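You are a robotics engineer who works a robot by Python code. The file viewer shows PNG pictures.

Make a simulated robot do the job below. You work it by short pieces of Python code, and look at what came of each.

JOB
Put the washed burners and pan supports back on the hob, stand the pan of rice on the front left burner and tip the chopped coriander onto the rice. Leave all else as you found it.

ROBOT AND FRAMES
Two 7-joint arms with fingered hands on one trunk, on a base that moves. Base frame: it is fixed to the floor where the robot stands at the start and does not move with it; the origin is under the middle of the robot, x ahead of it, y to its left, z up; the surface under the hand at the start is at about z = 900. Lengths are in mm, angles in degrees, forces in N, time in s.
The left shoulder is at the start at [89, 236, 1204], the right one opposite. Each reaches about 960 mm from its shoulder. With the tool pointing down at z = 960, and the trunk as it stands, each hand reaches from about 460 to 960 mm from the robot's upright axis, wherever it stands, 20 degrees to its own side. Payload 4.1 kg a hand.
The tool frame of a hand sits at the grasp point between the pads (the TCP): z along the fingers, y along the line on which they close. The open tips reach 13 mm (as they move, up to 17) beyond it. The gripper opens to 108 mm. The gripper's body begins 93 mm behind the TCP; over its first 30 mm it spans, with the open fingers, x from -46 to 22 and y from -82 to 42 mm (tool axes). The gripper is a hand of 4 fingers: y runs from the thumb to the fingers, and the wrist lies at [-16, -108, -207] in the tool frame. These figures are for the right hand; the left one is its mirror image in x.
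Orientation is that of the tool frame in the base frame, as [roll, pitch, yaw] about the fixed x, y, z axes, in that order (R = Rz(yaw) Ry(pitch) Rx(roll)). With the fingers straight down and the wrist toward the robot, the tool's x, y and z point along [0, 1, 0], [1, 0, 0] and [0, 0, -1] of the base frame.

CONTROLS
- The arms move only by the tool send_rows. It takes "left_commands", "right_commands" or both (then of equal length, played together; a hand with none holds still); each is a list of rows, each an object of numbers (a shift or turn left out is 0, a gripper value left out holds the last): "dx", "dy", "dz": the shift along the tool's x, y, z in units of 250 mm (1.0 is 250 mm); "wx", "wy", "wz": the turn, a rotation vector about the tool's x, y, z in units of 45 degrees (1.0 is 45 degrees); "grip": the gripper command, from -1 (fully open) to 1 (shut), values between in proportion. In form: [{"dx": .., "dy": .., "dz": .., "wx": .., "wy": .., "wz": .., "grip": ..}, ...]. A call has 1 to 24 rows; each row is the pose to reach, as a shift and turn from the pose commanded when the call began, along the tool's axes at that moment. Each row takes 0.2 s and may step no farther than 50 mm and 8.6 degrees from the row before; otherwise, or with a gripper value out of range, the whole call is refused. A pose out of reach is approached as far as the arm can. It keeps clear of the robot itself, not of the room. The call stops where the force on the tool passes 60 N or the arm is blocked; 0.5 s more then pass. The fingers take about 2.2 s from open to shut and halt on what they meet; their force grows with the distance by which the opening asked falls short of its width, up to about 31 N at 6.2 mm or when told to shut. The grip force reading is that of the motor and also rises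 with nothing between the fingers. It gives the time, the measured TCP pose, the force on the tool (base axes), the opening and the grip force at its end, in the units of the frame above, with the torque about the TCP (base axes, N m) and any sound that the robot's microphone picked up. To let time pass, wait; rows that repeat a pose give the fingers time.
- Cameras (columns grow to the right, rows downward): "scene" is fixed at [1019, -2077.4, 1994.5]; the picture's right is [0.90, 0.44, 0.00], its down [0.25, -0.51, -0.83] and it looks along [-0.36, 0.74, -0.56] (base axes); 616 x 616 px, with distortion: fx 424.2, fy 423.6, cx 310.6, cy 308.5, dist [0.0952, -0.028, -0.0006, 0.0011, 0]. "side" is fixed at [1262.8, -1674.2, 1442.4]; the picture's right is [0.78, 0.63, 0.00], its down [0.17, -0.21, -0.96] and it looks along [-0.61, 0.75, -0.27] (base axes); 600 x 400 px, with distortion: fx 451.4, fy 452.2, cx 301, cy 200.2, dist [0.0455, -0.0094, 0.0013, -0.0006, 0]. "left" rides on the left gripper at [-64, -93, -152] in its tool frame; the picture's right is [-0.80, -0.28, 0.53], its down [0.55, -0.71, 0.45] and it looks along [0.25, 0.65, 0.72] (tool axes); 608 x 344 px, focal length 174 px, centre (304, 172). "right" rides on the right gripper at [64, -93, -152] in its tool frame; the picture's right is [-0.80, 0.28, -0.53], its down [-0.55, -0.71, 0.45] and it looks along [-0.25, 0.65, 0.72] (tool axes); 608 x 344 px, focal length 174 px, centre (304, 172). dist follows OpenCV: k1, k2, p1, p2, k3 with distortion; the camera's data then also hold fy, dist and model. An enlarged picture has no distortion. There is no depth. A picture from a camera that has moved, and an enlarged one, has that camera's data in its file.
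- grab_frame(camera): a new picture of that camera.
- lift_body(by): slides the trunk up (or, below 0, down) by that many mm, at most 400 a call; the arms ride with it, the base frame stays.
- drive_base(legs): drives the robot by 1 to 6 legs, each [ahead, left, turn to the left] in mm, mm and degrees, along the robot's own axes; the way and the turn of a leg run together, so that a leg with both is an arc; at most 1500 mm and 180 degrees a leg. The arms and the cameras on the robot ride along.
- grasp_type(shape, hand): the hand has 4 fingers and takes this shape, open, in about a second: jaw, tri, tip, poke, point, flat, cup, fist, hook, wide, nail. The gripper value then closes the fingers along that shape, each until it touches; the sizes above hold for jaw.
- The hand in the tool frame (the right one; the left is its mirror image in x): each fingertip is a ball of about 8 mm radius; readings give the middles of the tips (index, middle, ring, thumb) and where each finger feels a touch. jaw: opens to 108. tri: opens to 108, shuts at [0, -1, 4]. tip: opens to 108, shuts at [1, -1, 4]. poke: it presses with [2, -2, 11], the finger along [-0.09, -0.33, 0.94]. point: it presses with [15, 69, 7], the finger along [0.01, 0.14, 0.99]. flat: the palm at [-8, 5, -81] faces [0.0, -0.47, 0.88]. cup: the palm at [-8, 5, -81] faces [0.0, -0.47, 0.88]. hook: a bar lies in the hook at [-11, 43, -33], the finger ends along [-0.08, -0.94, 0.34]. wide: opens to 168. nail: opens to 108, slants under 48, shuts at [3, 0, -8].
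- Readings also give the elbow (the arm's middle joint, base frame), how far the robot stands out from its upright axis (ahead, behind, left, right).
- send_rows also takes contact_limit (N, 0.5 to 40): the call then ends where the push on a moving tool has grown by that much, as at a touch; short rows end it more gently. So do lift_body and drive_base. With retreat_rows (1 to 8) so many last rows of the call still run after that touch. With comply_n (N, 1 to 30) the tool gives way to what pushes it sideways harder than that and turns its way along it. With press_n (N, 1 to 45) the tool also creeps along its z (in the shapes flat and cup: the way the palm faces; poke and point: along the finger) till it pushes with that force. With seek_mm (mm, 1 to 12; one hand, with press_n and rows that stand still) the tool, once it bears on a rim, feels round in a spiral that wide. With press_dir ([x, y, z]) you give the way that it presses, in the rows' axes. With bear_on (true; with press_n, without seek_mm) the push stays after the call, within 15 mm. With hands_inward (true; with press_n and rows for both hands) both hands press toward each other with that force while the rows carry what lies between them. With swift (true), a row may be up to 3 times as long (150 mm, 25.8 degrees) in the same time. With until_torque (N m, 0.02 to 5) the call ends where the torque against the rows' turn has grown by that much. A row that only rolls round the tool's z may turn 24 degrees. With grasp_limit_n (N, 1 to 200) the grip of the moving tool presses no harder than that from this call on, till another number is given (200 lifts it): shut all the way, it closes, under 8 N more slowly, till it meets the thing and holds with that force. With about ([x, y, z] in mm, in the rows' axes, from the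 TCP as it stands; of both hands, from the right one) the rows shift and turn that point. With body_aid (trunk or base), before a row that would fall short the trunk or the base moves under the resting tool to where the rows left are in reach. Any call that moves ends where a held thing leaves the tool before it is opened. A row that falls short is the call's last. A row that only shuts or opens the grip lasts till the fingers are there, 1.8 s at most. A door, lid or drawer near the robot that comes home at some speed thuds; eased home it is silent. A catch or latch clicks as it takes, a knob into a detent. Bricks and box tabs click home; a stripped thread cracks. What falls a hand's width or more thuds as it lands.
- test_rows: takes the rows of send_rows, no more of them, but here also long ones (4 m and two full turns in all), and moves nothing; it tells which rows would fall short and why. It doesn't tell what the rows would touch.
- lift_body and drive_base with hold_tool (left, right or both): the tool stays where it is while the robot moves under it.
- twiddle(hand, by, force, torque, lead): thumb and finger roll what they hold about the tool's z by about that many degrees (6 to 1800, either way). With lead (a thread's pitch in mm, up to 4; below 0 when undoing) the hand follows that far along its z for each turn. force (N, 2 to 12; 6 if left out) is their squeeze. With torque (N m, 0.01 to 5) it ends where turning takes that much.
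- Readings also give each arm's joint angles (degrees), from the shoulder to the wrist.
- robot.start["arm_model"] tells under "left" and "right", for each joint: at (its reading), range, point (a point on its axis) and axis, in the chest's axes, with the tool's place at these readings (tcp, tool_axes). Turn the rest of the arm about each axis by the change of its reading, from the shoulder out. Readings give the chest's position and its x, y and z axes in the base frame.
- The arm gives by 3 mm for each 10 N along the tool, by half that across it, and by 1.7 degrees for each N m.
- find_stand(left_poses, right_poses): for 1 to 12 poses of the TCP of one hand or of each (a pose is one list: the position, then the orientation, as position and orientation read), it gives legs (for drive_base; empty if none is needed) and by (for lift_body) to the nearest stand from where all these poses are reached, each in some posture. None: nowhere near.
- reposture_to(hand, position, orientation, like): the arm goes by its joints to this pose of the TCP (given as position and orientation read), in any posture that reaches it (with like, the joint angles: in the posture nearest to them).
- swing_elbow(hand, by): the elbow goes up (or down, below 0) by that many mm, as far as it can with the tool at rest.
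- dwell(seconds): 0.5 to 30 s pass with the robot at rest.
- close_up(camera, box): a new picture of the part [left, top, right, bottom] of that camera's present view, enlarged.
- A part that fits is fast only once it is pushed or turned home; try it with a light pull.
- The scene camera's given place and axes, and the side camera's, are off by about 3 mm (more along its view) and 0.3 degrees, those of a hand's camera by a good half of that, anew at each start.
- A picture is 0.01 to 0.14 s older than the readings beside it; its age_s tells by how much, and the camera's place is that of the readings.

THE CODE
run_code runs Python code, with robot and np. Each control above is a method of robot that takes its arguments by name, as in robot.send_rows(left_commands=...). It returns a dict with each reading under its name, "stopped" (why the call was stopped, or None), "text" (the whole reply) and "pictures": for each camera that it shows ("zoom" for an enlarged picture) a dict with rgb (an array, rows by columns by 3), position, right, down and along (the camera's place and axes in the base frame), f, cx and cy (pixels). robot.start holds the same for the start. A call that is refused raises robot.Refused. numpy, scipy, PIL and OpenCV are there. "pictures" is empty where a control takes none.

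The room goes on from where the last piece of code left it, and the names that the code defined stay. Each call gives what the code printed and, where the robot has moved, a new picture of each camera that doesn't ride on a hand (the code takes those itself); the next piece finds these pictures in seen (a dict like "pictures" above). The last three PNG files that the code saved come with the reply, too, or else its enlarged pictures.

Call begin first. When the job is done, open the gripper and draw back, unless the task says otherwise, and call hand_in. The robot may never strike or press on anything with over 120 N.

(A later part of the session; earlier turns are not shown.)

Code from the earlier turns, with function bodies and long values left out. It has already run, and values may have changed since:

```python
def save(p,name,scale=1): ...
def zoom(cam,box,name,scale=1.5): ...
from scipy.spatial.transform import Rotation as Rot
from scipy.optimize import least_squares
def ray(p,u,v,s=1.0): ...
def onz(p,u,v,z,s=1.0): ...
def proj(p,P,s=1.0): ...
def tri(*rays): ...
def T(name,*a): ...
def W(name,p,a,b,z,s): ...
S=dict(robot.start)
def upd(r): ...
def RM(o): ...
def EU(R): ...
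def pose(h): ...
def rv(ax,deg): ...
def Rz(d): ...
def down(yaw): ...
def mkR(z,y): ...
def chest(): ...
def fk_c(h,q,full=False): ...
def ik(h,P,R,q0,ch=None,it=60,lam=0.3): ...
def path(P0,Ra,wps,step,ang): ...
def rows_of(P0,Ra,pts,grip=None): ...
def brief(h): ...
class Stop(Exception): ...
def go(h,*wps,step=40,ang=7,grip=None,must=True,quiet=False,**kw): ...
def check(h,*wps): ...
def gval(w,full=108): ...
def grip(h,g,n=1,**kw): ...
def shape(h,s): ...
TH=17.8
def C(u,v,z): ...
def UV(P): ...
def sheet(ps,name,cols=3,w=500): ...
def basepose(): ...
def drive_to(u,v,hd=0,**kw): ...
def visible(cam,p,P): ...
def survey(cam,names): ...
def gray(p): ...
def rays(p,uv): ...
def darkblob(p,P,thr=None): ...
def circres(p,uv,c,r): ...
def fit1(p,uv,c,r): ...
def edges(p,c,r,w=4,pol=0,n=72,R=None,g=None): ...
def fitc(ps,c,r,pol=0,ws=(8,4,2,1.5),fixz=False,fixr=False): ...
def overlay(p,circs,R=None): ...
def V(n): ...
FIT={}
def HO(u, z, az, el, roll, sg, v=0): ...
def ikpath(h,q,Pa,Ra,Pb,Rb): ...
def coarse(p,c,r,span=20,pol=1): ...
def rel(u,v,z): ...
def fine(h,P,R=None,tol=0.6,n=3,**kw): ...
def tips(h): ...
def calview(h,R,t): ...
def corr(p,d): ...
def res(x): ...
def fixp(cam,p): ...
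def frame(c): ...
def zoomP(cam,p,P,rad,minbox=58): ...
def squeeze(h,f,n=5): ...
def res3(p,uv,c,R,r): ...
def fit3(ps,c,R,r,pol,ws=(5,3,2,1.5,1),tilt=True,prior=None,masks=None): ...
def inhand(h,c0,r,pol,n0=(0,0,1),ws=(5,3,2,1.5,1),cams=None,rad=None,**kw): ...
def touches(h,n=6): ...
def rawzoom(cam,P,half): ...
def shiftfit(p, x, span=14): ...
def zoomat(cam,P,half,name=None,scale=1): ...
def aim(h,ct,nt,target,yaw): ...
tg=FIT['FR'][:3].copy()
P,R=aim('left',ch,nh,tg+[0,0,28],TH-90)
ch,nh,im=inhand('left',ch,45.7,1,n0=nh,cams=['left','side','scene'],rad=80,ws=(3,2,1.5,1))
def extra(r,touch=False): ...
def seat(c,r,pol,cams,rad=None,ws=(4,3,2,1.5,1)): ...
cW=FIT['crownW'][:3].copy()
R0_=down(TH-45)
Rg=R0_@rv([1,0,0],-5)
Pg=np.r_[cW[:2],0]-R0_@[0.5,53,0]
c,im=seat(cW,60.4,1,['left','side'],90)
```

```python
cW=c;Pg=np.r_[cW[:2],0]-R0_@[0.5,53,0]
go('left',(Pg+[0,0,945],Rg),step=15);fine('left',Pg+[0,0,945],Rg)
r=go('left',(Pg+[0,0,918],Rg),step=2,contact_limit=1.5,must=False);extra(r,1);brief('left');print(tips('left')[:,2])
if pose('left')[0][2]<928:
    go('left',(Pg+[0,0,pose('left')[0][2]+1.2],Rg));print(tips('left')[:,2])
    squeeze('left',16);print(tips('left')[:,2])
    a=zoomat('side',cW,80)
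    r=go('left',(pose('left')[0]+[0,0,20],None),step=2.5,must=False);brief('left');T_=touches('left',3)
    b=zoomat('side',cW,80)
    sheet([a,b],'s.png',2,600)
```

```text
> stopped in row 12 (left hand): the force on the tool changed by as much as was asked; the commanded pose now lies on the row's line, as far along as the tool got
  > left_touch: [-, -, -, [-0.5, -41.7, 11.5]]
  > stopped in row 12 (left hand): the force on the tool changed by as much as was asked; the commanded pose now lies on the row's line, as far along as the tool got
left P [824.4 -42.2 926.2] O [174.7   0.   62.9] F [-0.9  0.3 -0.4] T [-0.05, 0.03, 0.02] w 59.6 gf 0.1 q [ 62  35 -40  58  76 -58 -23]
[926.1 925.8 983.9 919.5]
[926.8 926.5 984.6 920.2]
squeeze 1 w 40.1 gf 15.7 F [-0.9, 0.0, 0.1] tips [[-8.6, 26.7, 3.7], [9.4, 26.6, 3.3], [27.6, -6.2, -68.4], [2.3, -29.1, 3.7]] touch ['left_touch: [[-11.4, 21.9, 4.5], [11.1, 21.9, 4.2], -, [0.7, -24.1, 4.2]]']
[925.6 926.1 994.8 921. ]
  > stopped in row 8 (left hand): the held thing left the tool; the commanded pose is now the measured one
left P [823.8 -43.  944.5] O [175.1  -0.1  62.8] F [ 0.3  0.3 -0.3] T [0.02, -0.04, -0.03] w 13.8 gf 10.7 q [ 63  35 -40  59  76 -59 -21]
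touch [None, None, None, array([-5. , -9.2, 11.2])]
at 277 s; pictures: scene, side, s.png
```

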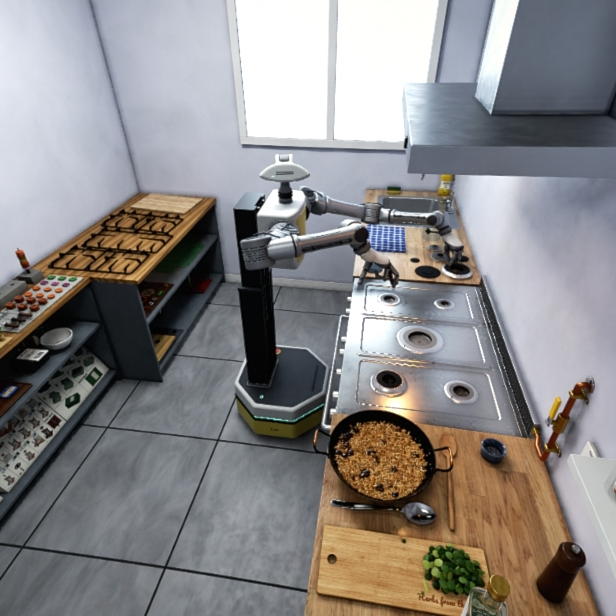

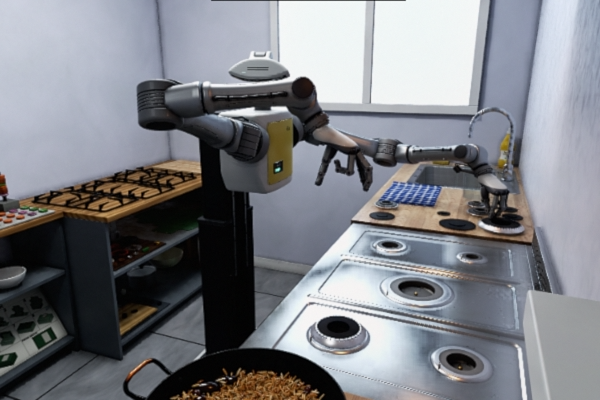

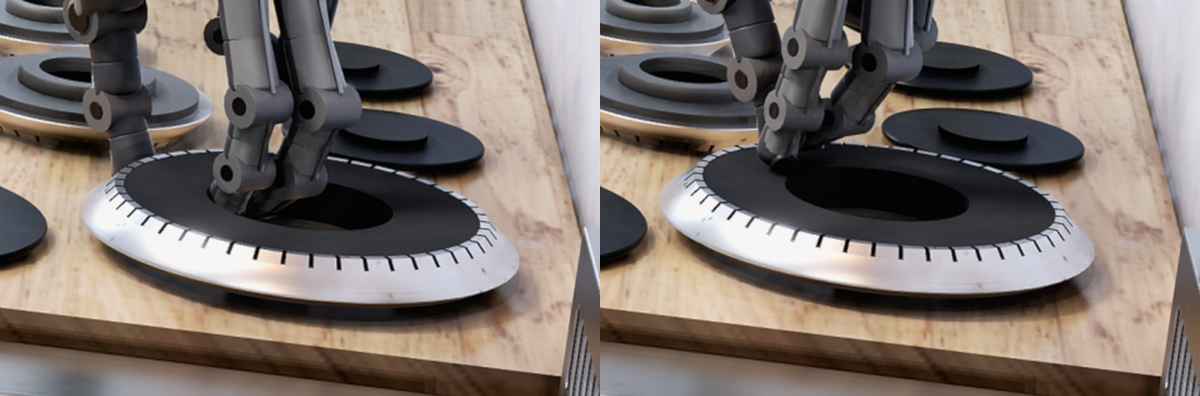

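```python
go('left',(pose('left')[0]+[0,0,30],None),step=10)
grip('left',gval(56))
z=zoomP('left',frame('left'),cW,95)
c,im=seat(coarse(z,cW,60.4,16),60.4,1,['left','side'],95);cW=c
Rg=R0_@rv([1,0,0],-5.5);Pg=np.r_[cW[:2],0]-R0_@[0.5,53,0]
go('left',(Pg+[0,0,945],Rg),step=15);fine('left',Pg+[0,0,945],Rg)
r=go('left',(Pg+[0,0,927],Rg),step=3,contact_limit=2,must=False)
fine('left',Pg+[0,0,924.3],Rg,tol=0.7,n=2);brief('left');print(tips('left')[:,2])
squeeze('left',12);print(tips('left')[:,2])
a=zoomat('side',cW,80)
r=go('left',(pose('left')[0]+[0,0,10],None),step=2,must=False);brief('left');T_=touches('left',3)
b=zoomat('side',cW,80)
sheet([a,b],'s.png',2,600)
```

```text
seat [ 801.2 -321.2  933.9] tilt [-0.  -0.1] inl 141
left P [814.3 -36.4 926.4] O [174.7   0.1  62.9] F [-2.1 -0.8  5.6] T [0.09, 0.17, 0.05] w 55.9 gf 0.0 q [ 60  36 -39  61  75 -58 -22]
[924.9 926.1 985.8 920.2]
squeeze 1 w 39.3 gf 12.2 F [-0.7, 1.6, 3.9] tips [[-8.7, 24.7, 3.6], [8.5, 26.4, 3.6], [26.9, -6.1, -70.2], [2.3, -29.9, 3.4]] touch ['left_touch: [[-11.1, 20.9, 3.6], [10.6, 20.9, 3.3], -, [0.4, -26.2, 5.4]]']
[925.1 925.3 995.7 920.3]
left P [813.  -37.8 934.5] O [174.3   0.   62.7] F [-0.3 -0.4 -1.7] T [0.07, 0.1, 0.01] w 39.8 gf 12.2 q [ 60  37 -39  62  75 -59 -21]
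touch [array([-11.2,  21.2,   4.5]), array([10.9, 21.3,  2.8]), None, array([  2. , -22.7,   1.9])]
at 290 s; pictures: scene, side, s.png
```

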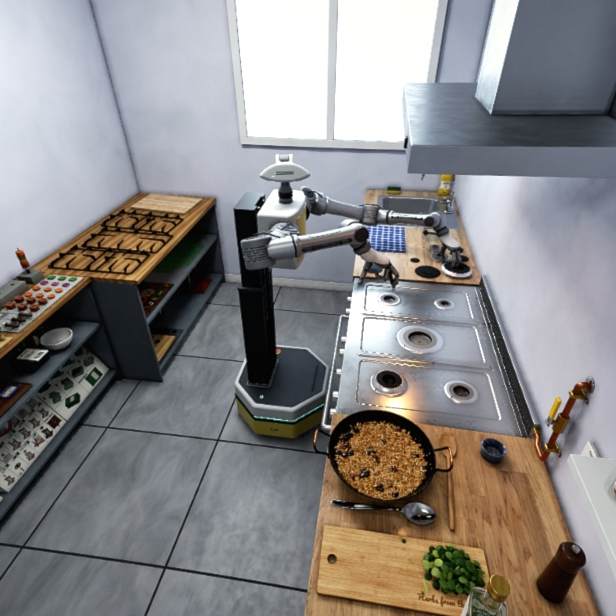

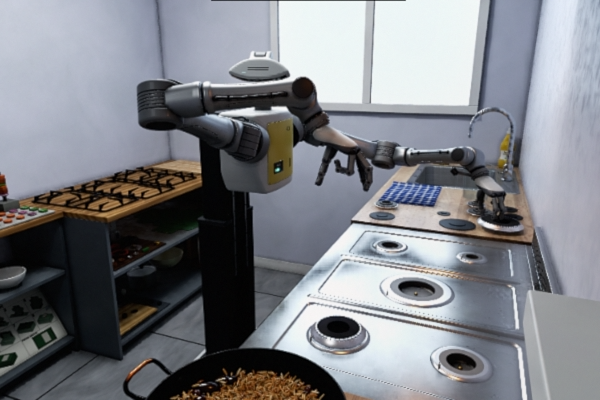

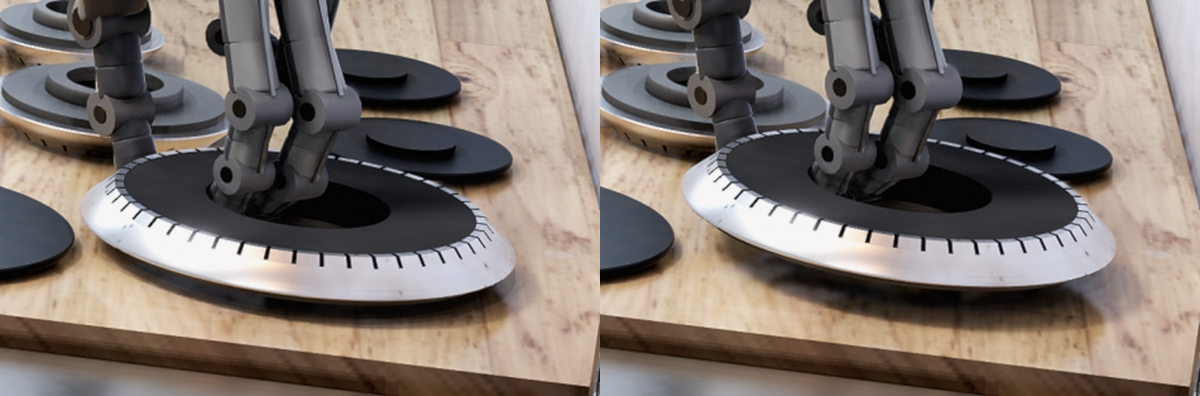

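```python
ch,nh,im=inhand('left',[0.5,53,-3],60.4,1,n0=(0,-0.06,1),cams=['left','side','scene'],rad=95,ws=(6,4,3,2,1.5,1))
go('left',(pose('left')[0]+[0,0,30],None),step=6)
ch,nh,im=inhand('left',ch,60.4,1,n0=nh,cams=['left','side','scene'],rad=95,ws=(3,2,1.5,1))
T_=touches('left',2)
go('left',(C(600,-480,968),None),step=20)
ch,nh,im=inhand('left',ch,60.4,1,n0=nh,cams=['left','side','scene'],rad=95,ws=(3,2,1.5,1))
drive_to(-90,-820)
ch,nh,im2=inhand('left',ch,60.4,1,n0=nh,cams=['left','side','scene'],rad=95,ws=(3,2,1.5,1));T_=touches('left',2)
sheet(im+im2,'s.png',3,460)
```

```text
inhand left [-0.2 50.9 -1.2] tilt [-0.6 -7.1] inl 120
inhand left [ 0.4 50.1 -1.2] tilt [-0.5 -7.1] inl 119
touch [array([-11.2,  21.4,   3.9]), array([11.1, 21.5,  3. ]), None, array([  1.8, -23. ,   1.9])]
inhand left [ 0.9 50.5 -1.1] tilt [-1.2 -7.1] inl 116
base [ -88.4 -819.8] -0.0
inhand left [-0.5 51.6 -2. ] tilt [-1.1 -7.1] inl 159
touch [array([-12. ,  20.7,   3.2]), array([10.6, 21.6,  3. ]), None, array([  2. , -23.4,   3.3])]
at 300 s; pictures: scene, side, s.png
```

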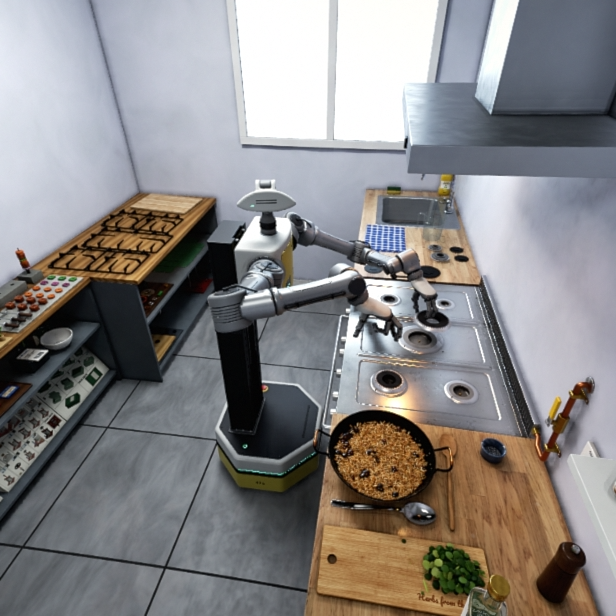

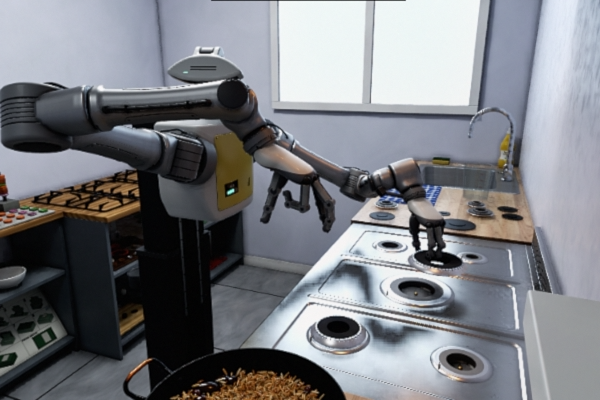

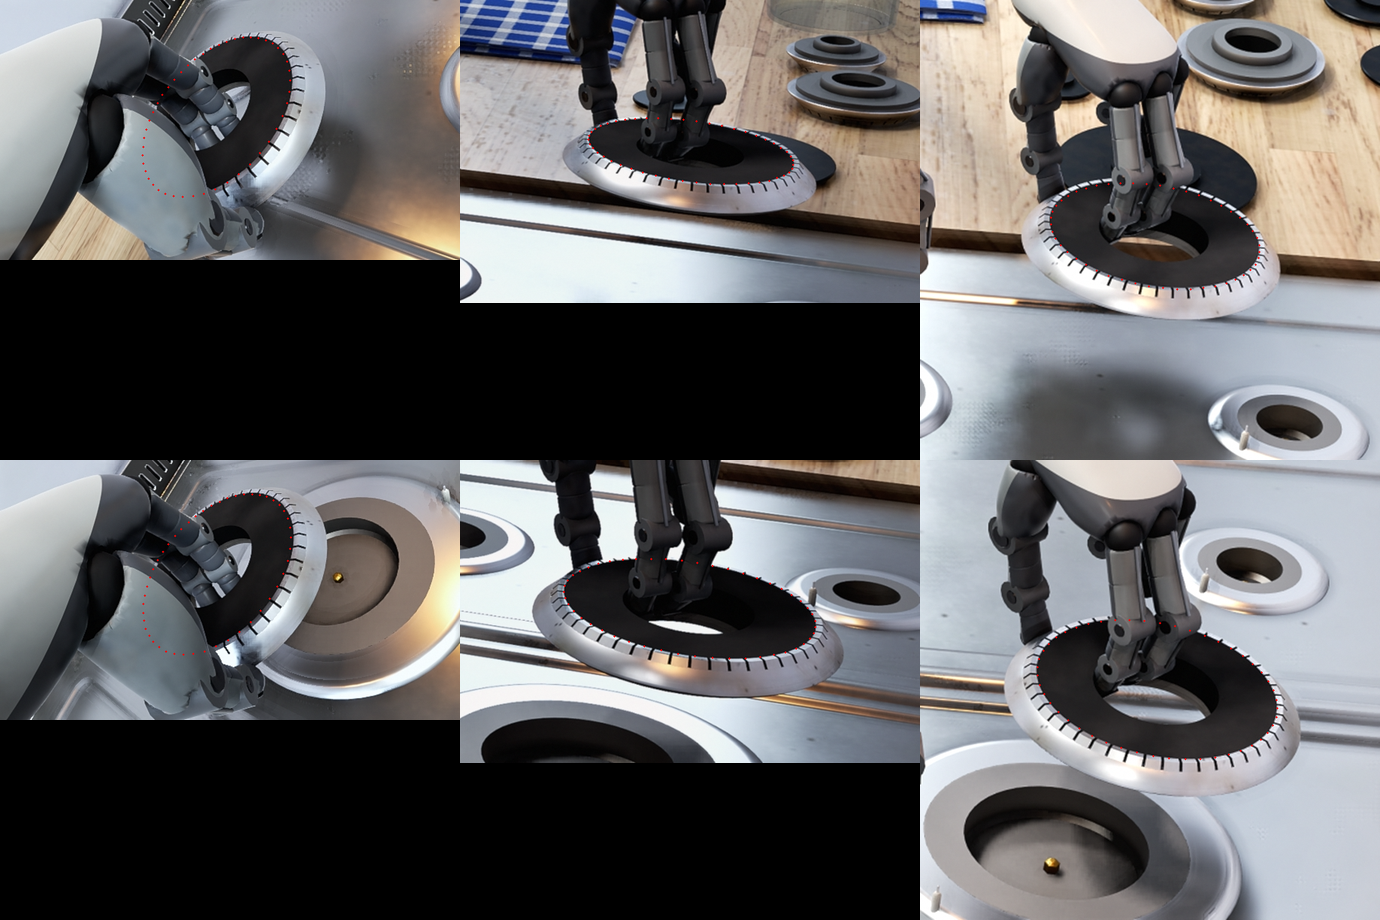

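```python
def setdown(h,ct,nt,tg,yaw,r,pol,hov,low,cams,rad,meas=True):
    P,R=aim(h,ct,nt,tg+[0,0,hov+25],yaw);go(h,(P,R),step=20)
    P,R=aim(h,ct,nt,tg+[0,0,hov],yaw);go(h,(P,R),step=8);fine(h,P,R);im=[]
    if meas: ct,nt,im=inhand(h,ct,r,pol,n0=nt,cams=cams,rad=rad,ws=(3,2,1.5,1))
    P,R=aim(h,ct,nt,tg+[0,0,hov-2],yaw);fine(h,P,R,tol=0.5)
    print('err',pose(h)[0]+pose(h)[1]@ct-tg)
    P,R=aim(h,ct,nt,tg+[0,0,low],yaw)
    rr=go(h,(P,R),step=1.5,contact_limit=2.5,must=False);brief(h)
    print('rel',pose(h)[0]+pose(h)[1]@ct-tg)
    if meas: ct,nt,im=inhand(h,ct,r,pol,n0=nt,cams=cams,rad=rad,ws=(3,2,1.5,1))
    e=pose(h)[0]+pose(h)[1]@ct-tg;print('rel',e,'tilt',np.degrees((pose(h)[1]@nt)[:2]))
    return ct,nt,e,im
tg=FIT['CC'][:3].copy();tg[2]=902.7
ch,nh,e,im=setdown('left',ch,nh,tg,TH-45,60.4,1,31,12,['left','side','scene'],95)
if e[2]<20.5:
    grip('left',gval(56),2)
    go('left',(pose('left')[0]+[0,0,36],None),step=6)
    go('left',(tg+C(0,80,110),down(TH-45)))
    c,im=seat(tg+[0,0,16],60.4,1,['left','side','scene'],95);print(c-tg);FIT['topCC']=c
sheet(im,'s.png',3,460)
```

```text
inhand left [-0.6 49.8 -0.9] tilt [-1.2 -6.8] inl 197
err [ 0.2 -2.4 29.8]
  > stopped in row 7 (left hand): the force on the tool changed by as much as was asked; the commanded pose now lies on the row's line, as far along as the tool got
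left P [ 782.4 -632.5  918.7] O [173.2  -1.1  62.8] F [ 0.4 -0.4 -1.8] T [0.03, 0.11, 0.0] w 38.2 gf 12.1 q [ 47  28 -51 109  36 -69  29]
rel [-0.3 -1.4 22.8]
inhand left [ 0.3 50.2 -0.4] tilt [-1.4 -7.4] inl 183
rel [ 0.5 -0.8 22.4] tilt [-0.7  0. ]
at 308 s; pictures: scene, side, s.png
```

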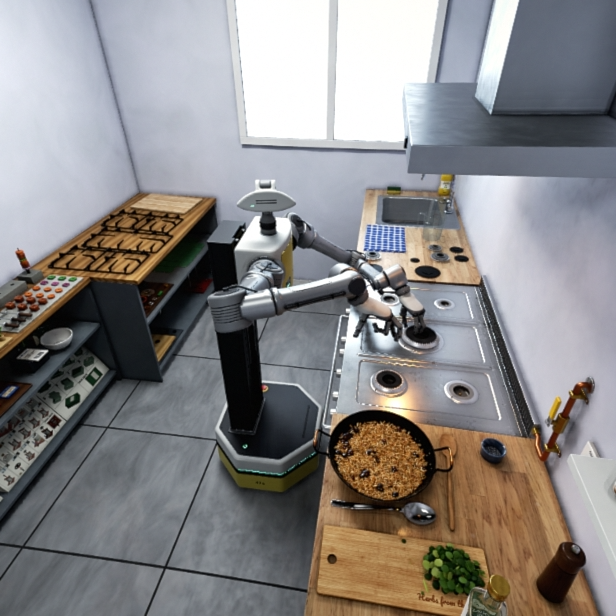

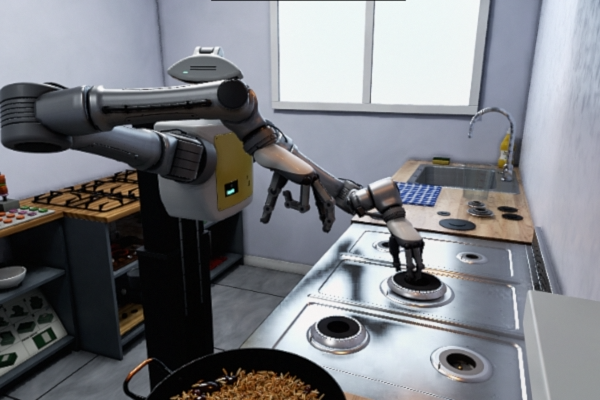

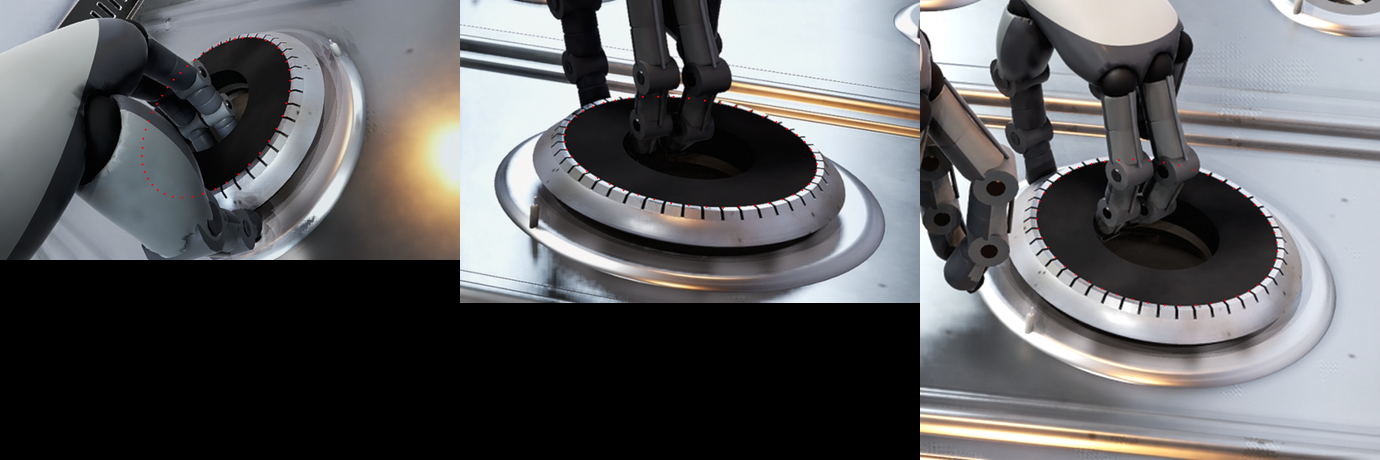

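```python
def about(P,R,pt,Rw): return pt+Rw@(P-pt),Rw@R
P,R=pose('left');th=tips('left')[3]
ax=np.cross([0,0,1.],R[:,1]);ax/=np.linalg.norm(ax)
P2,R2=about(P,R,th,rv(ax,2.7));P2=P2+np.r_[(tg-(P2+R2@ch))[:2],-0.5];print(P2+R2@ch-tg)
r=go('left',(P2,R2),step=1,ang=0.5,contact_limit=3,must=False);extra(r,1);brief('left')
ch,nh,im=inhand('left',ch,60.4,1,n0=nh,cams=['left','side','scene'],rad=95,ws=(3,2,1.5,1))
e=pose('left')[0]+pose('left')[1]@ch-tg;print('rel',e,'tilt',np.degrees((pose('left')[1]@nh)[:2]))
if e[2]<20.5:
    grip('left',gval(56),2)
    go('left',(pose('left')[0]+[0,0,36],None),step=6)
    go('left',(tg+C(0,80,110),down(TH-45)))
    c,im=seat(tg+[0,0,16],60.4,1,['left','side','scene'],95);print(c-tg);FIT['topCC']=c
sheet(im,'s.png',3,460)
```

```text
[ 0.   0.  18.1]
  > left_touch: [[-12.6, 20.5, 3.3], [10.5, 20.6, 3.9], -, [0.9, -25.6, 3.4]]
left P [ 780.8 -631.6  916.3] O [175.5  -1.1  62.7] F [-0.7  0.2 -0.9] T [0.03, 0.09, 0.01] w 38.1 gf 11.7 q [ 48  28 -52 108  38 -71  29]
inhand left [ 1.  51.1 -1.9] tilt [-1.4 -7.2] inl 191
rel [ 0.1  0.2 19.5] tilt [-2.5  0.9]
seat [ 586.3 -875.9  919.4] tilt [ 0.1 -0. ] inl 252
[-0.3 -0.5 16.7]
at 314 s; pictures: scene, side, s.png
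```

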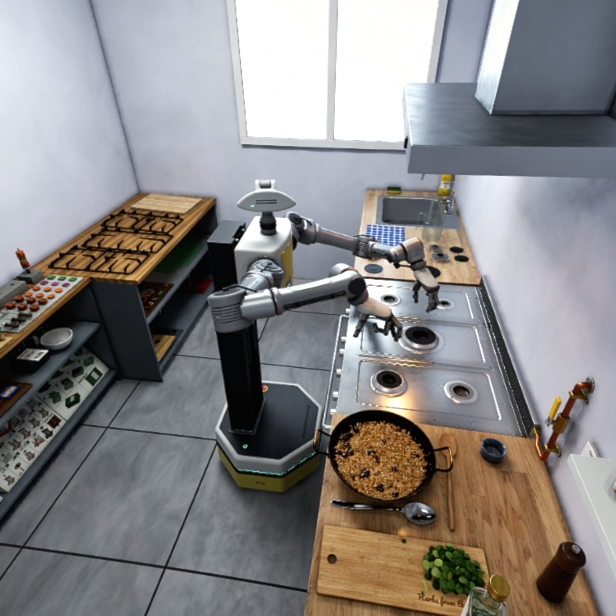

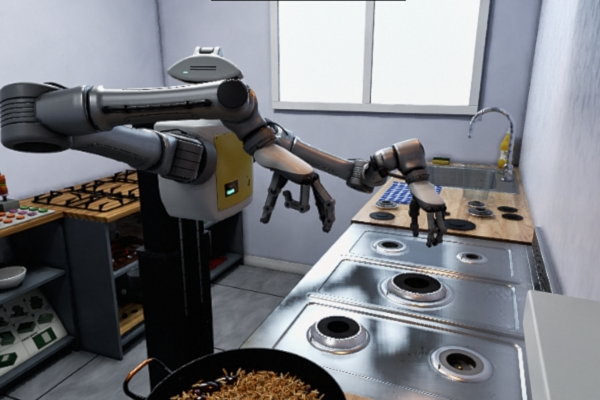

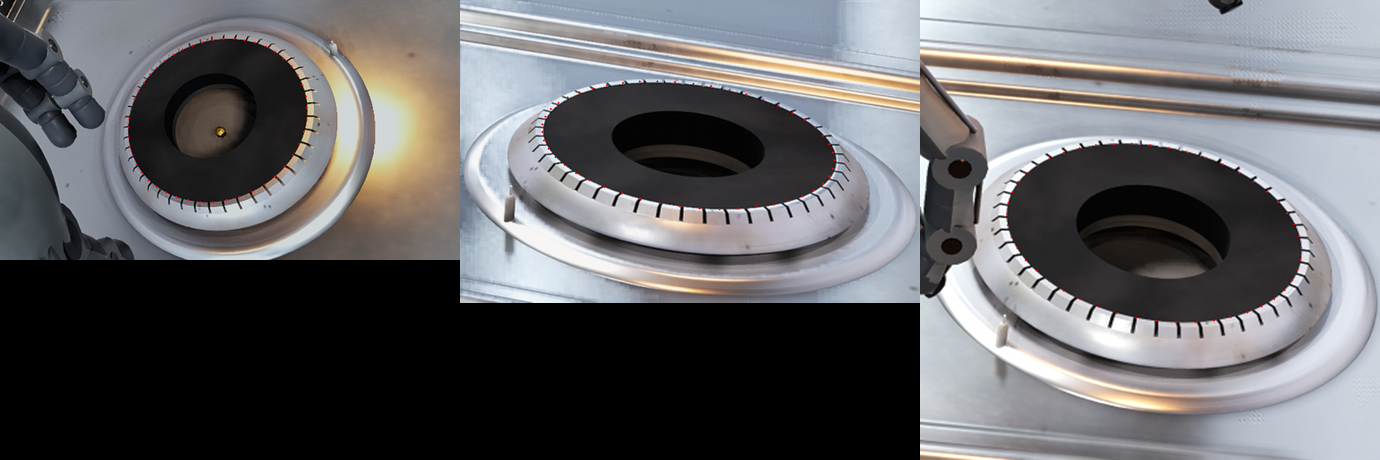

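```python
go('left',(rel(560,220,1100),down(TH-20)))
go('right',(rel(560,-260,1120),down(TH+15)))
drive_to(-90,-450)
B,hd=basepose()
PH,RHL,RHR=HO(600,1080,0,-25,15,1)
brief('left');brief('right')
check('left',(PH-RHL[:,2]*100,RHL),(PH-RHL[:,2]*30,RHL));check('right',(PH-RHR[:,2]*150,RHR),(PH-RHR[:,2]*60,RHR))
go('left',(PH-RHL[:,2]*100,RHL),(PH,RHL));brief('left');print(UV(S['left_elbow']))
go('right',(PH-RHR[:,2]*150,RHR),(PH-RHR[:,2]*60,RHR));brief('right');print(UV(S['right_elbow']))
sheet([frame('left'),frame('right'),zoomat('side',PH,250),zoomat('scene',PH,300)],'s.png',2,608)
```

```text
base [ -91.  -445.2] 0.1
left P [ 513.3  -71.3 1098.9] O [-179.8    0.1   88.1] F [-0.4  0.1 -0.2] T [0.01, -0.03, 0.0] w 55.9 gf 0.1 q [ 46  59 -24 137  63 -95  50]
right P [ 660.8 -526.7 1120.7] O [179.7   0.2 123. ] F [-0.4  0.5  0. ] T [0.0, 0.05, -0.02] w 106.0 gf 0.0 q [  83   87  -68  116  -96   61 -142]
every row is in reach
left fingertips at the last pose, as now bent (base frame): [[618.0, -260.0, 1036.0], [600.0, -264.0, 1041.0], [570.0, -192.0, 1056.0], [613.0, -228.0, 1102.0]]
every row is in reach
right fingertips at the last pose, as now bent (base frame): [[693.0, -298.0, 1098.0], [695.0, -307.0, 1082.0], [644.0, -383.0, 1109.0], [577.0, -332.0, 1112.0]]
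left P [ 620.6 -267.7 1080.4] O [ -64.5  -13.4 -168.5] F [-1.1 -0.8  0.4] T [0.02, 0.04, 0.0] w 55.9 gf 0.1 q [ 39  36 -24 104 116 -66 142]
[ 245.4  -22.9 1002.4]
right P [ 639.  -317.3 1106.6] O [-150.8  -61.1   75.3] F [-0.5 -0.4  0.6] T [-0.02, -0.02, 0.02] w 106.0 gf 0.1 q [  73   70  -70  113 -108   26  -72]
[ 252.  -972.6 1252.2]
at 331 s; pictures: scene, side, s.png
```

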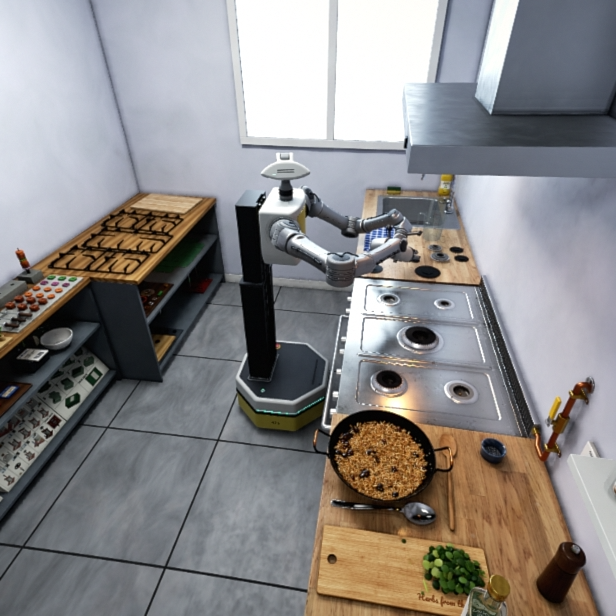

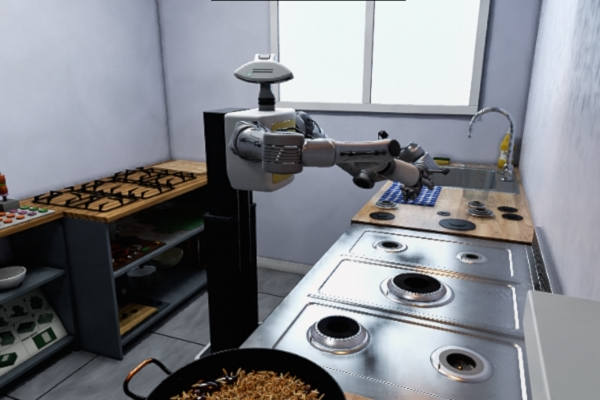

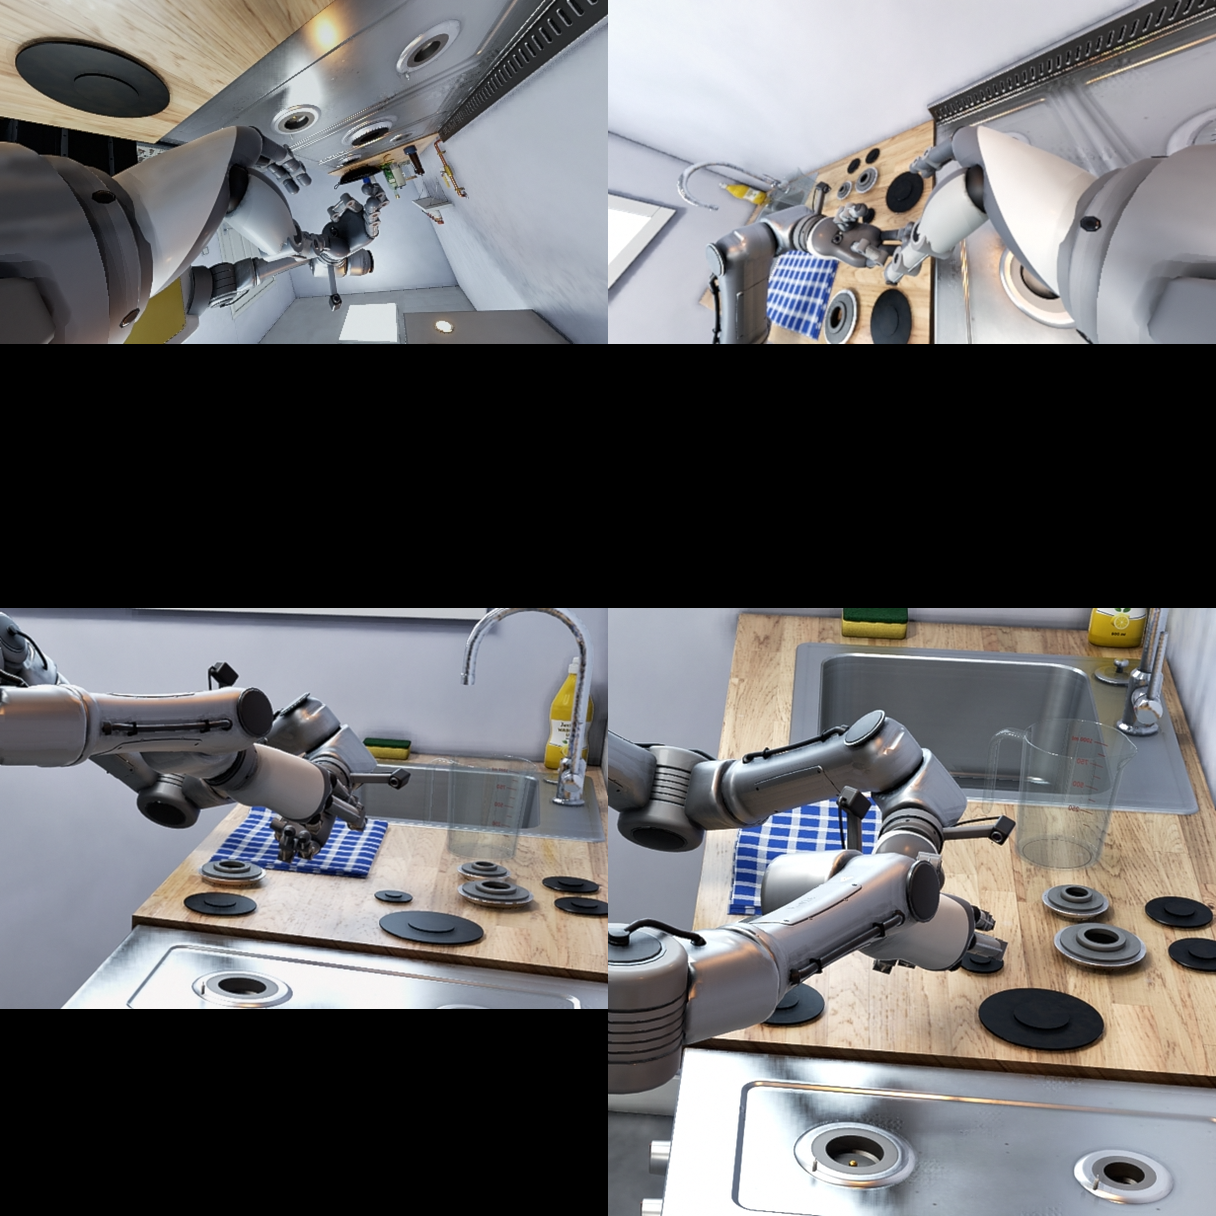

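```python
r=upd(robot.swing_elbow(hand='left',by=90));extra(r);brief('left');print(UV(S['left_elbow']))
grip('left',gval(95))
r=go('right',(PH-RHR[:,2]*10,RHR),step=15);r=go('right',(PH+RHR[:,2]*2,RHR),step=4,contact_limit=3,must=False);brief('right');brief('left')
print(RHR.T@(pose('right')[0]-pose('left')[0]))
sheet([zoomP('left',frame('left'),PH,90),zoomP('right',frame('right'),PH,90)],'s.png',2,608)
go('right',(PH-RHR[:,2]*150,RHR))
QL=S['left_joint angles'];QR=S['right_joint angles']
go('left',(PH-RHL[:,2]*100,RHL),(C(420,-170,1080),down(TH-30)));brief('left');print(UV(S['left_elbow']))
```

```text
left P [ 620.6 -267.7 1080.8] O [ -64.1  -13.6 -168.3] F [ 0.1 -1.1  0.7] T [-0.02, -0.01, -0.02] w 55.9 gf 0.1 q [ 49  48 -41 104 133 -52 132]
[ 267.3   24.2 1080.2]
right P [ 619.6 -265.7 1079. ] O [-150.4  -60.9   75.1] F [-0.4 -0.2 -0.1] T [0.0, 0.0, 0.06] w 106.0 gf 0.1 q [  71   61  -66  113 -121   33  -60]
left P [ 621.7 -266.5 1081.3] O [ -64.2  -13.5 -168.7] F [-0.5 -0.4  0.5] T [0.02, 0.01, 0.0] w 94.4 gf 0.0 q [ 49  48 -41 104 133 -52 132]
[-1.9 -1.3  2.2]
left P [ 453.   -35.1 1080.9] O [-179.8   -0.2   77.9] F [0.7 0.5 0.8] T [-0.02, -0.02, -0.01] w 94.4 gf 0.1 q [ 38  83 -24 142  75 -69  39]
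[ 116.3  154.8 1211.2]
at 343 s; pictures: scene, side, s.png
```

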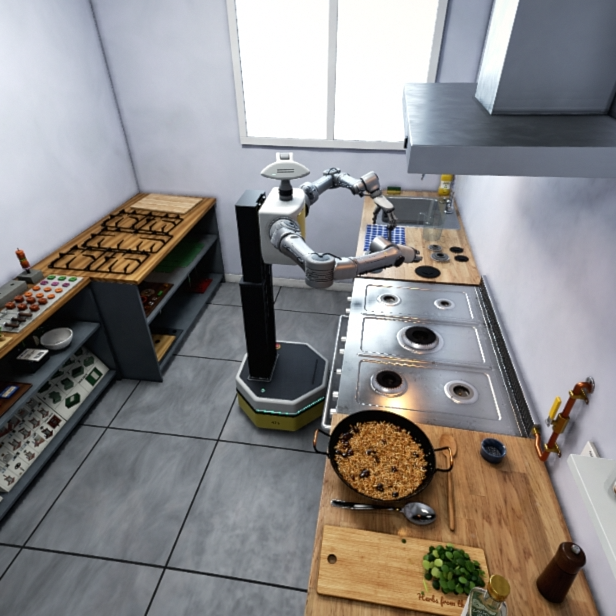

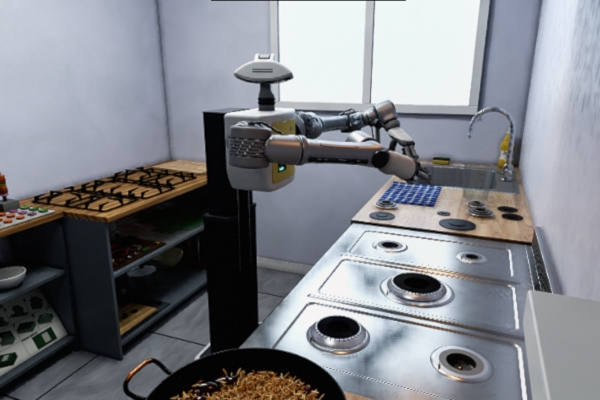

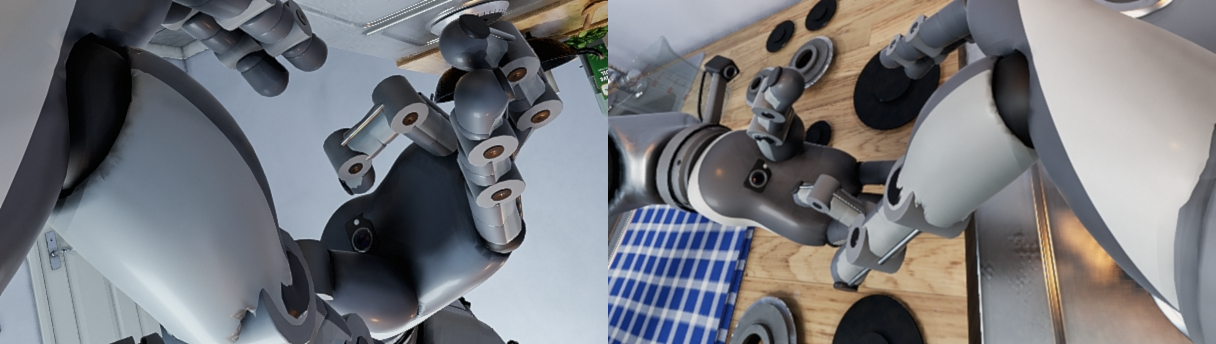

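```python
drive_to(-170,-450)
grip('left',-1)
def locate(h,c,r,pol,yaw,off=(55,0,75),cams=('side',),span=14,rad=None,tilt=True):
    R=down(yaw);sg=-1 if h=='left' else 1
    go(h,(c-R@np.array([sg*off[0],off[1],off[2]]),R))
    z=zoomP(h,frame(h),c,(rad or r+30)+span)
    c=coarse(z,c,r,span,pol);x,e=fitc([z],c,r,pol,ws=(2,1.5,1),fixz=True);print('one view',UV(x[:3]),round(2*x[3],1),round(e,2))
    return x[:3],[overlay(z,[x])]
c,im=locate('left',C(380,-210,933.3),18.45,1,TH-30,rad=55)
c2,im2=seat(c,18.45,1,['left','side'],60,ws=(2,1.5,1));brief('left')
sheet(im+im2,'s.png',3,460)
```

```text
base [-168.6 -450.3] 0.1
one view [ 380.7 -207.1  933.3] 37.1 0.04
seat [ 380.6 -207.2  933.2] tilt [-0.3  0. ] inl 178
left P [ 437.8  -28.8 1007.1] O [-179.6    0.    77.8] F [ 0.1 -0.7  0.1] T [0.03, 0.02, 0.01] w 105.3 gf 0.0 q [ 36  74 -32 130  65 -66  31]
at 348 s; pictures: scene, side, s.png
```

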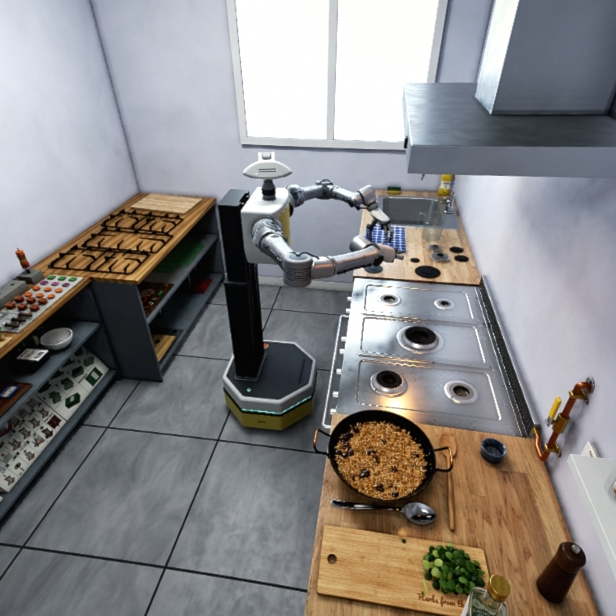

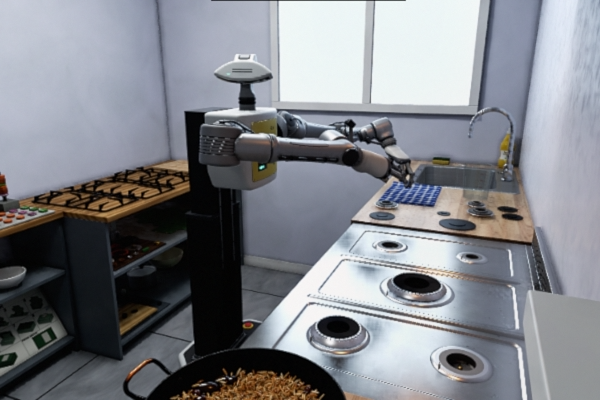

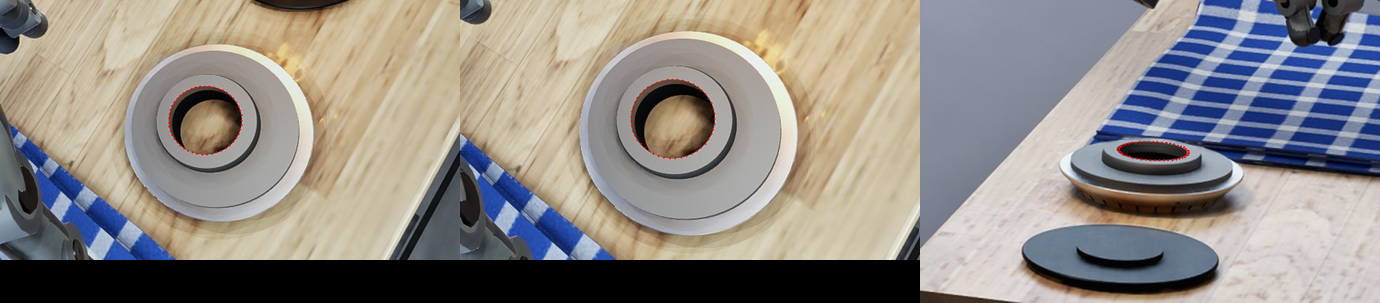

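```python
def pick(h,c,ct,yaw,z,f,tilt=-0.7,lift=20,w=None):
    R0_=down(yaw);R=R0_@rv([1,0,0],tilt);P=np.r_[c[:2],0]-R0_@np.array([ct[0],ct[1],0.])
    go(h,(P+[0,0,z+45],R),step=25)
    if w: grip(h,w)
    go(h,(P+[0,0,z+22],R),step=12);fine(h,P+[0,0,z+22],R)
    r=go(h,(P+[0,0,z],R),step=3,contact_limit=3,must=False)
    if pose(h)[0][2]>z+4: extra(r,1);brief(h);raise Stop('early touch')
    if not r['stopped']: fine(h,P+[0,0,z],R,tol=0.8,n=1)
    brief(h);print('ball z',tips(h)[:,2])
    squeeze(h,f);print('ball z',tips(h)[:,2])
    r=go(h,(pose(h)[0]+[0,0,lift],None),step=3,must=False);brief(h)
    return touches(h,2)
T_=pick('left',c,(3.4,0),TH-30,923.5,10)
ch,nh,im=inhand('left',[3.4,0,-9.8],18.45,1,cams=['left','side','scene'],rad=65,ws=(3,2,1.5,1))
sheet(im,'s.png',3,460)
```

```text
left P [422.4 -85.  924.2] O [179.1  -0.1  77.9] F [0.8 0.1 0. ] T [0.02, -0.06, 0.0] w 105.3 gf 0.0 q [ 28  65 -39 134  46 -65  38]
ball z [919.8 920.3 984.4 921.5]
squeeze 1 w 93.4 gf 9.9 F [-0.2, -0.6, -0.3] tips [[-9.9, 53.5, 4.0], [8.7, 54.7, 3.7], [26.9, -6.4, -69.4], [5.4, -52.2, 2.8]] touch ['left_touch: [[-7.9, 49.8, 2.2], [9.3, 50.1, 3.4], -, [6.2, -45.8, 1.9]]']
ball z [921.4 921.8 993.9 921. ]
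left P [424.  -83.7 945.5] O [179.1  -0.1  77.9] F [ 0.4 -0.1 -0.9] T [-0.02, -0.02, 0.0] w 91.8 gf 10.1 q [ 30  67 -38 135  49 -67  38]
touch [array([-8.3, 49. ,  3. ]), array([ 8.9, 49.6,  3.1]), None, array([  6. , -46.5,   0.8])]
inhand left [ 3.3  1.1 -8.5] tilt [ 0.1 -0.6] inl 137
at 359 s; pictures: scene, side, s.png
```

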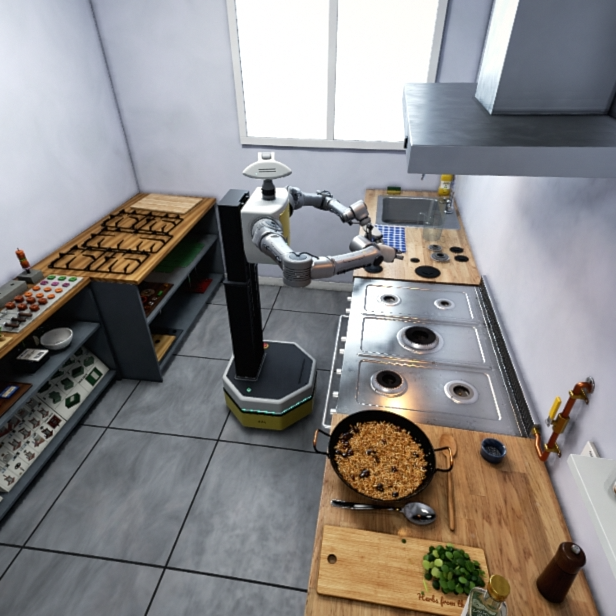

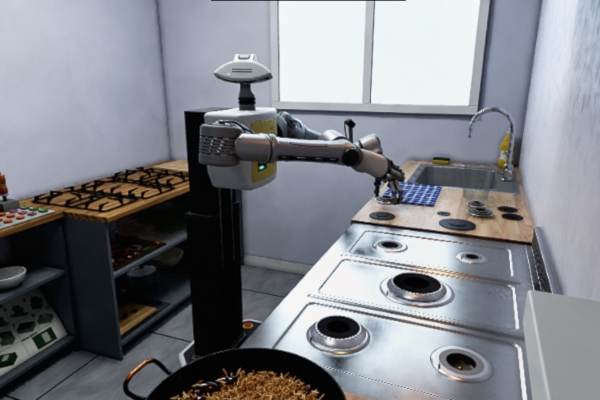

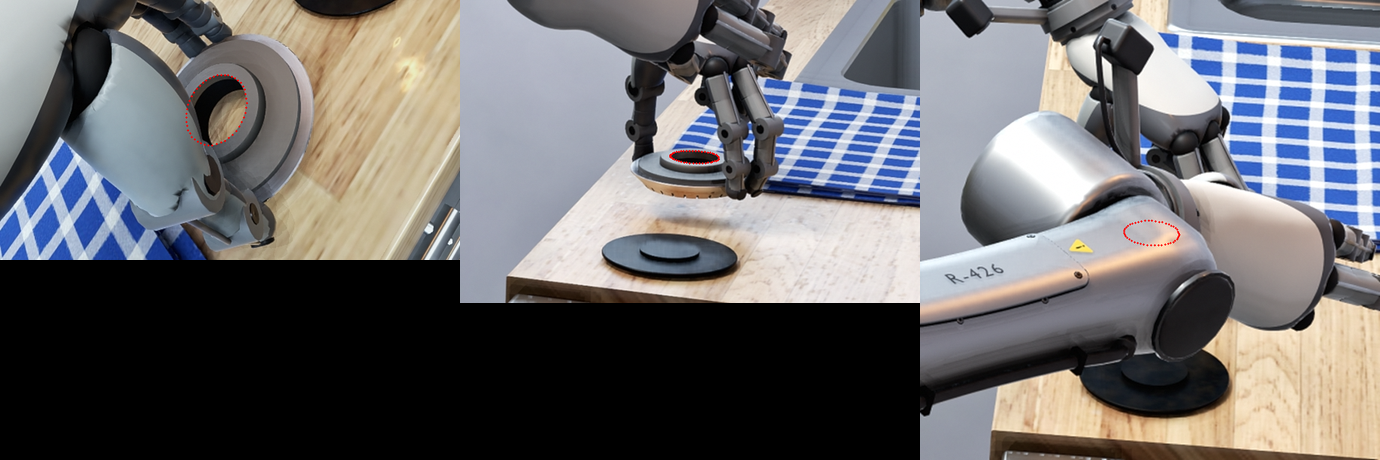

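```python
def to_handover():
    global B,hd,PH,RHL,RHR
    B,hd=basepose();PH,RHL,RHR=HO(600,1085,0,-25,15,1)
    go('right',(PH-RHR[:,2]*150,RHR))
    P,R=pose('left');go('left',(np.r_[P[:2],1000],None),step=20)
    go('left',(rel(600,150,1070),down(hd-20)),step=30,ang=6)
    go('left',(PH-RHL[:,2]*60,RHL),(PH,RHL),step=25,ang=6)
    if S['left_elbow'][2]<1040: upd(robot.swing_elbow(hand='left',by=60))
    brief('left');print('elbow',UV(S['left_elbow']))
to_handover()
T_=touches('left',2)
go('right',(PH-RHR[:,2]*70-RHR[:,0]*40,RHR))
def hofit(feats,ct,nt,ws=(4,3,2,1.5,1)):
    # feats: (cam, offset along normal from ct, radius, polarity)
    P,R=pose('left');c=P+R@ct;Rn=R@mkR(nt,[0,1,0]);c00=c.copy();R00=Rn.copy()
    zs=[zoomP(cam,frame(cam),c+Rn[:,2]*o,max(r+25,50)) for cam,o,r,pol in feats];gs=[gray(z) for z in zs]
    for w in ws:
        L=[(z,edges(z,c+Rn[:,2]*o,r,w,pol,n=120,R=Rn,g=g),o,r) for z,g,(cam,o,r,pol) in zip(zs,gs,feats)]
        def un(x): return c+x[:3],Rn@Rot.from_rotvec([x[3]*0.02,x[4]*0.02,0]).as_matrix()
        def f(x):
            cc,RR=un(x);return np.concatenate([res3(z,e,cc+RR[:,2]*o,RR,r) for z,e,o,r in L if len(e)>5]+[np.degrees(np.cross(RR[:,2],R00[:,2]))*0.05])
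        s=least_squares(f,np.zeros(5),loss='cauchy',f_scale=max(0.2,w/5));c,Rn=un(s.x)
    ct=R.T@(c-P);nt=R.T@Rn[:,2];print('hofit',ct,'tilt',np.degrees(nt[:2]),[int((np.abs(res3(z,e,c+Rn[:,2]*o,Rn,r))<0.4).sum()) for z,e,o,r in L if len(e)>5])
    return ct,nt,[overlay(z,[np.r_[c+Rn[:,2]*o,r]],Rn) for z,e,o,r in L]
ch,nh,im=hofit([('left',0,18.45,1),('right',23.3,34,1)],ch,nh)
sheet(im,'s.png',2,608)
```

```text
left P [ 549.4 -294.6 1081.5] O [ -64.2  -13.7 -168.3] F [ 0.2  0.  -1.1] T [0.0, -0.01, 0.01] w 93.8 gf 9.9 q [ 47  46 -38 104 130 -54 134]
elbow [ 186.2    8.9 1063.4]
touch [array([-8.2, 48.3,  3.1]), array([ 8.9, 49.7,  2.6]), None, array([  6. , -46. ,   2.2])]
hofit [ 5.8  5.2 -0.8] tilt [ 0.5 -6.3] [54, 74]
at 373 s; pictures: scene, side, s.png
```

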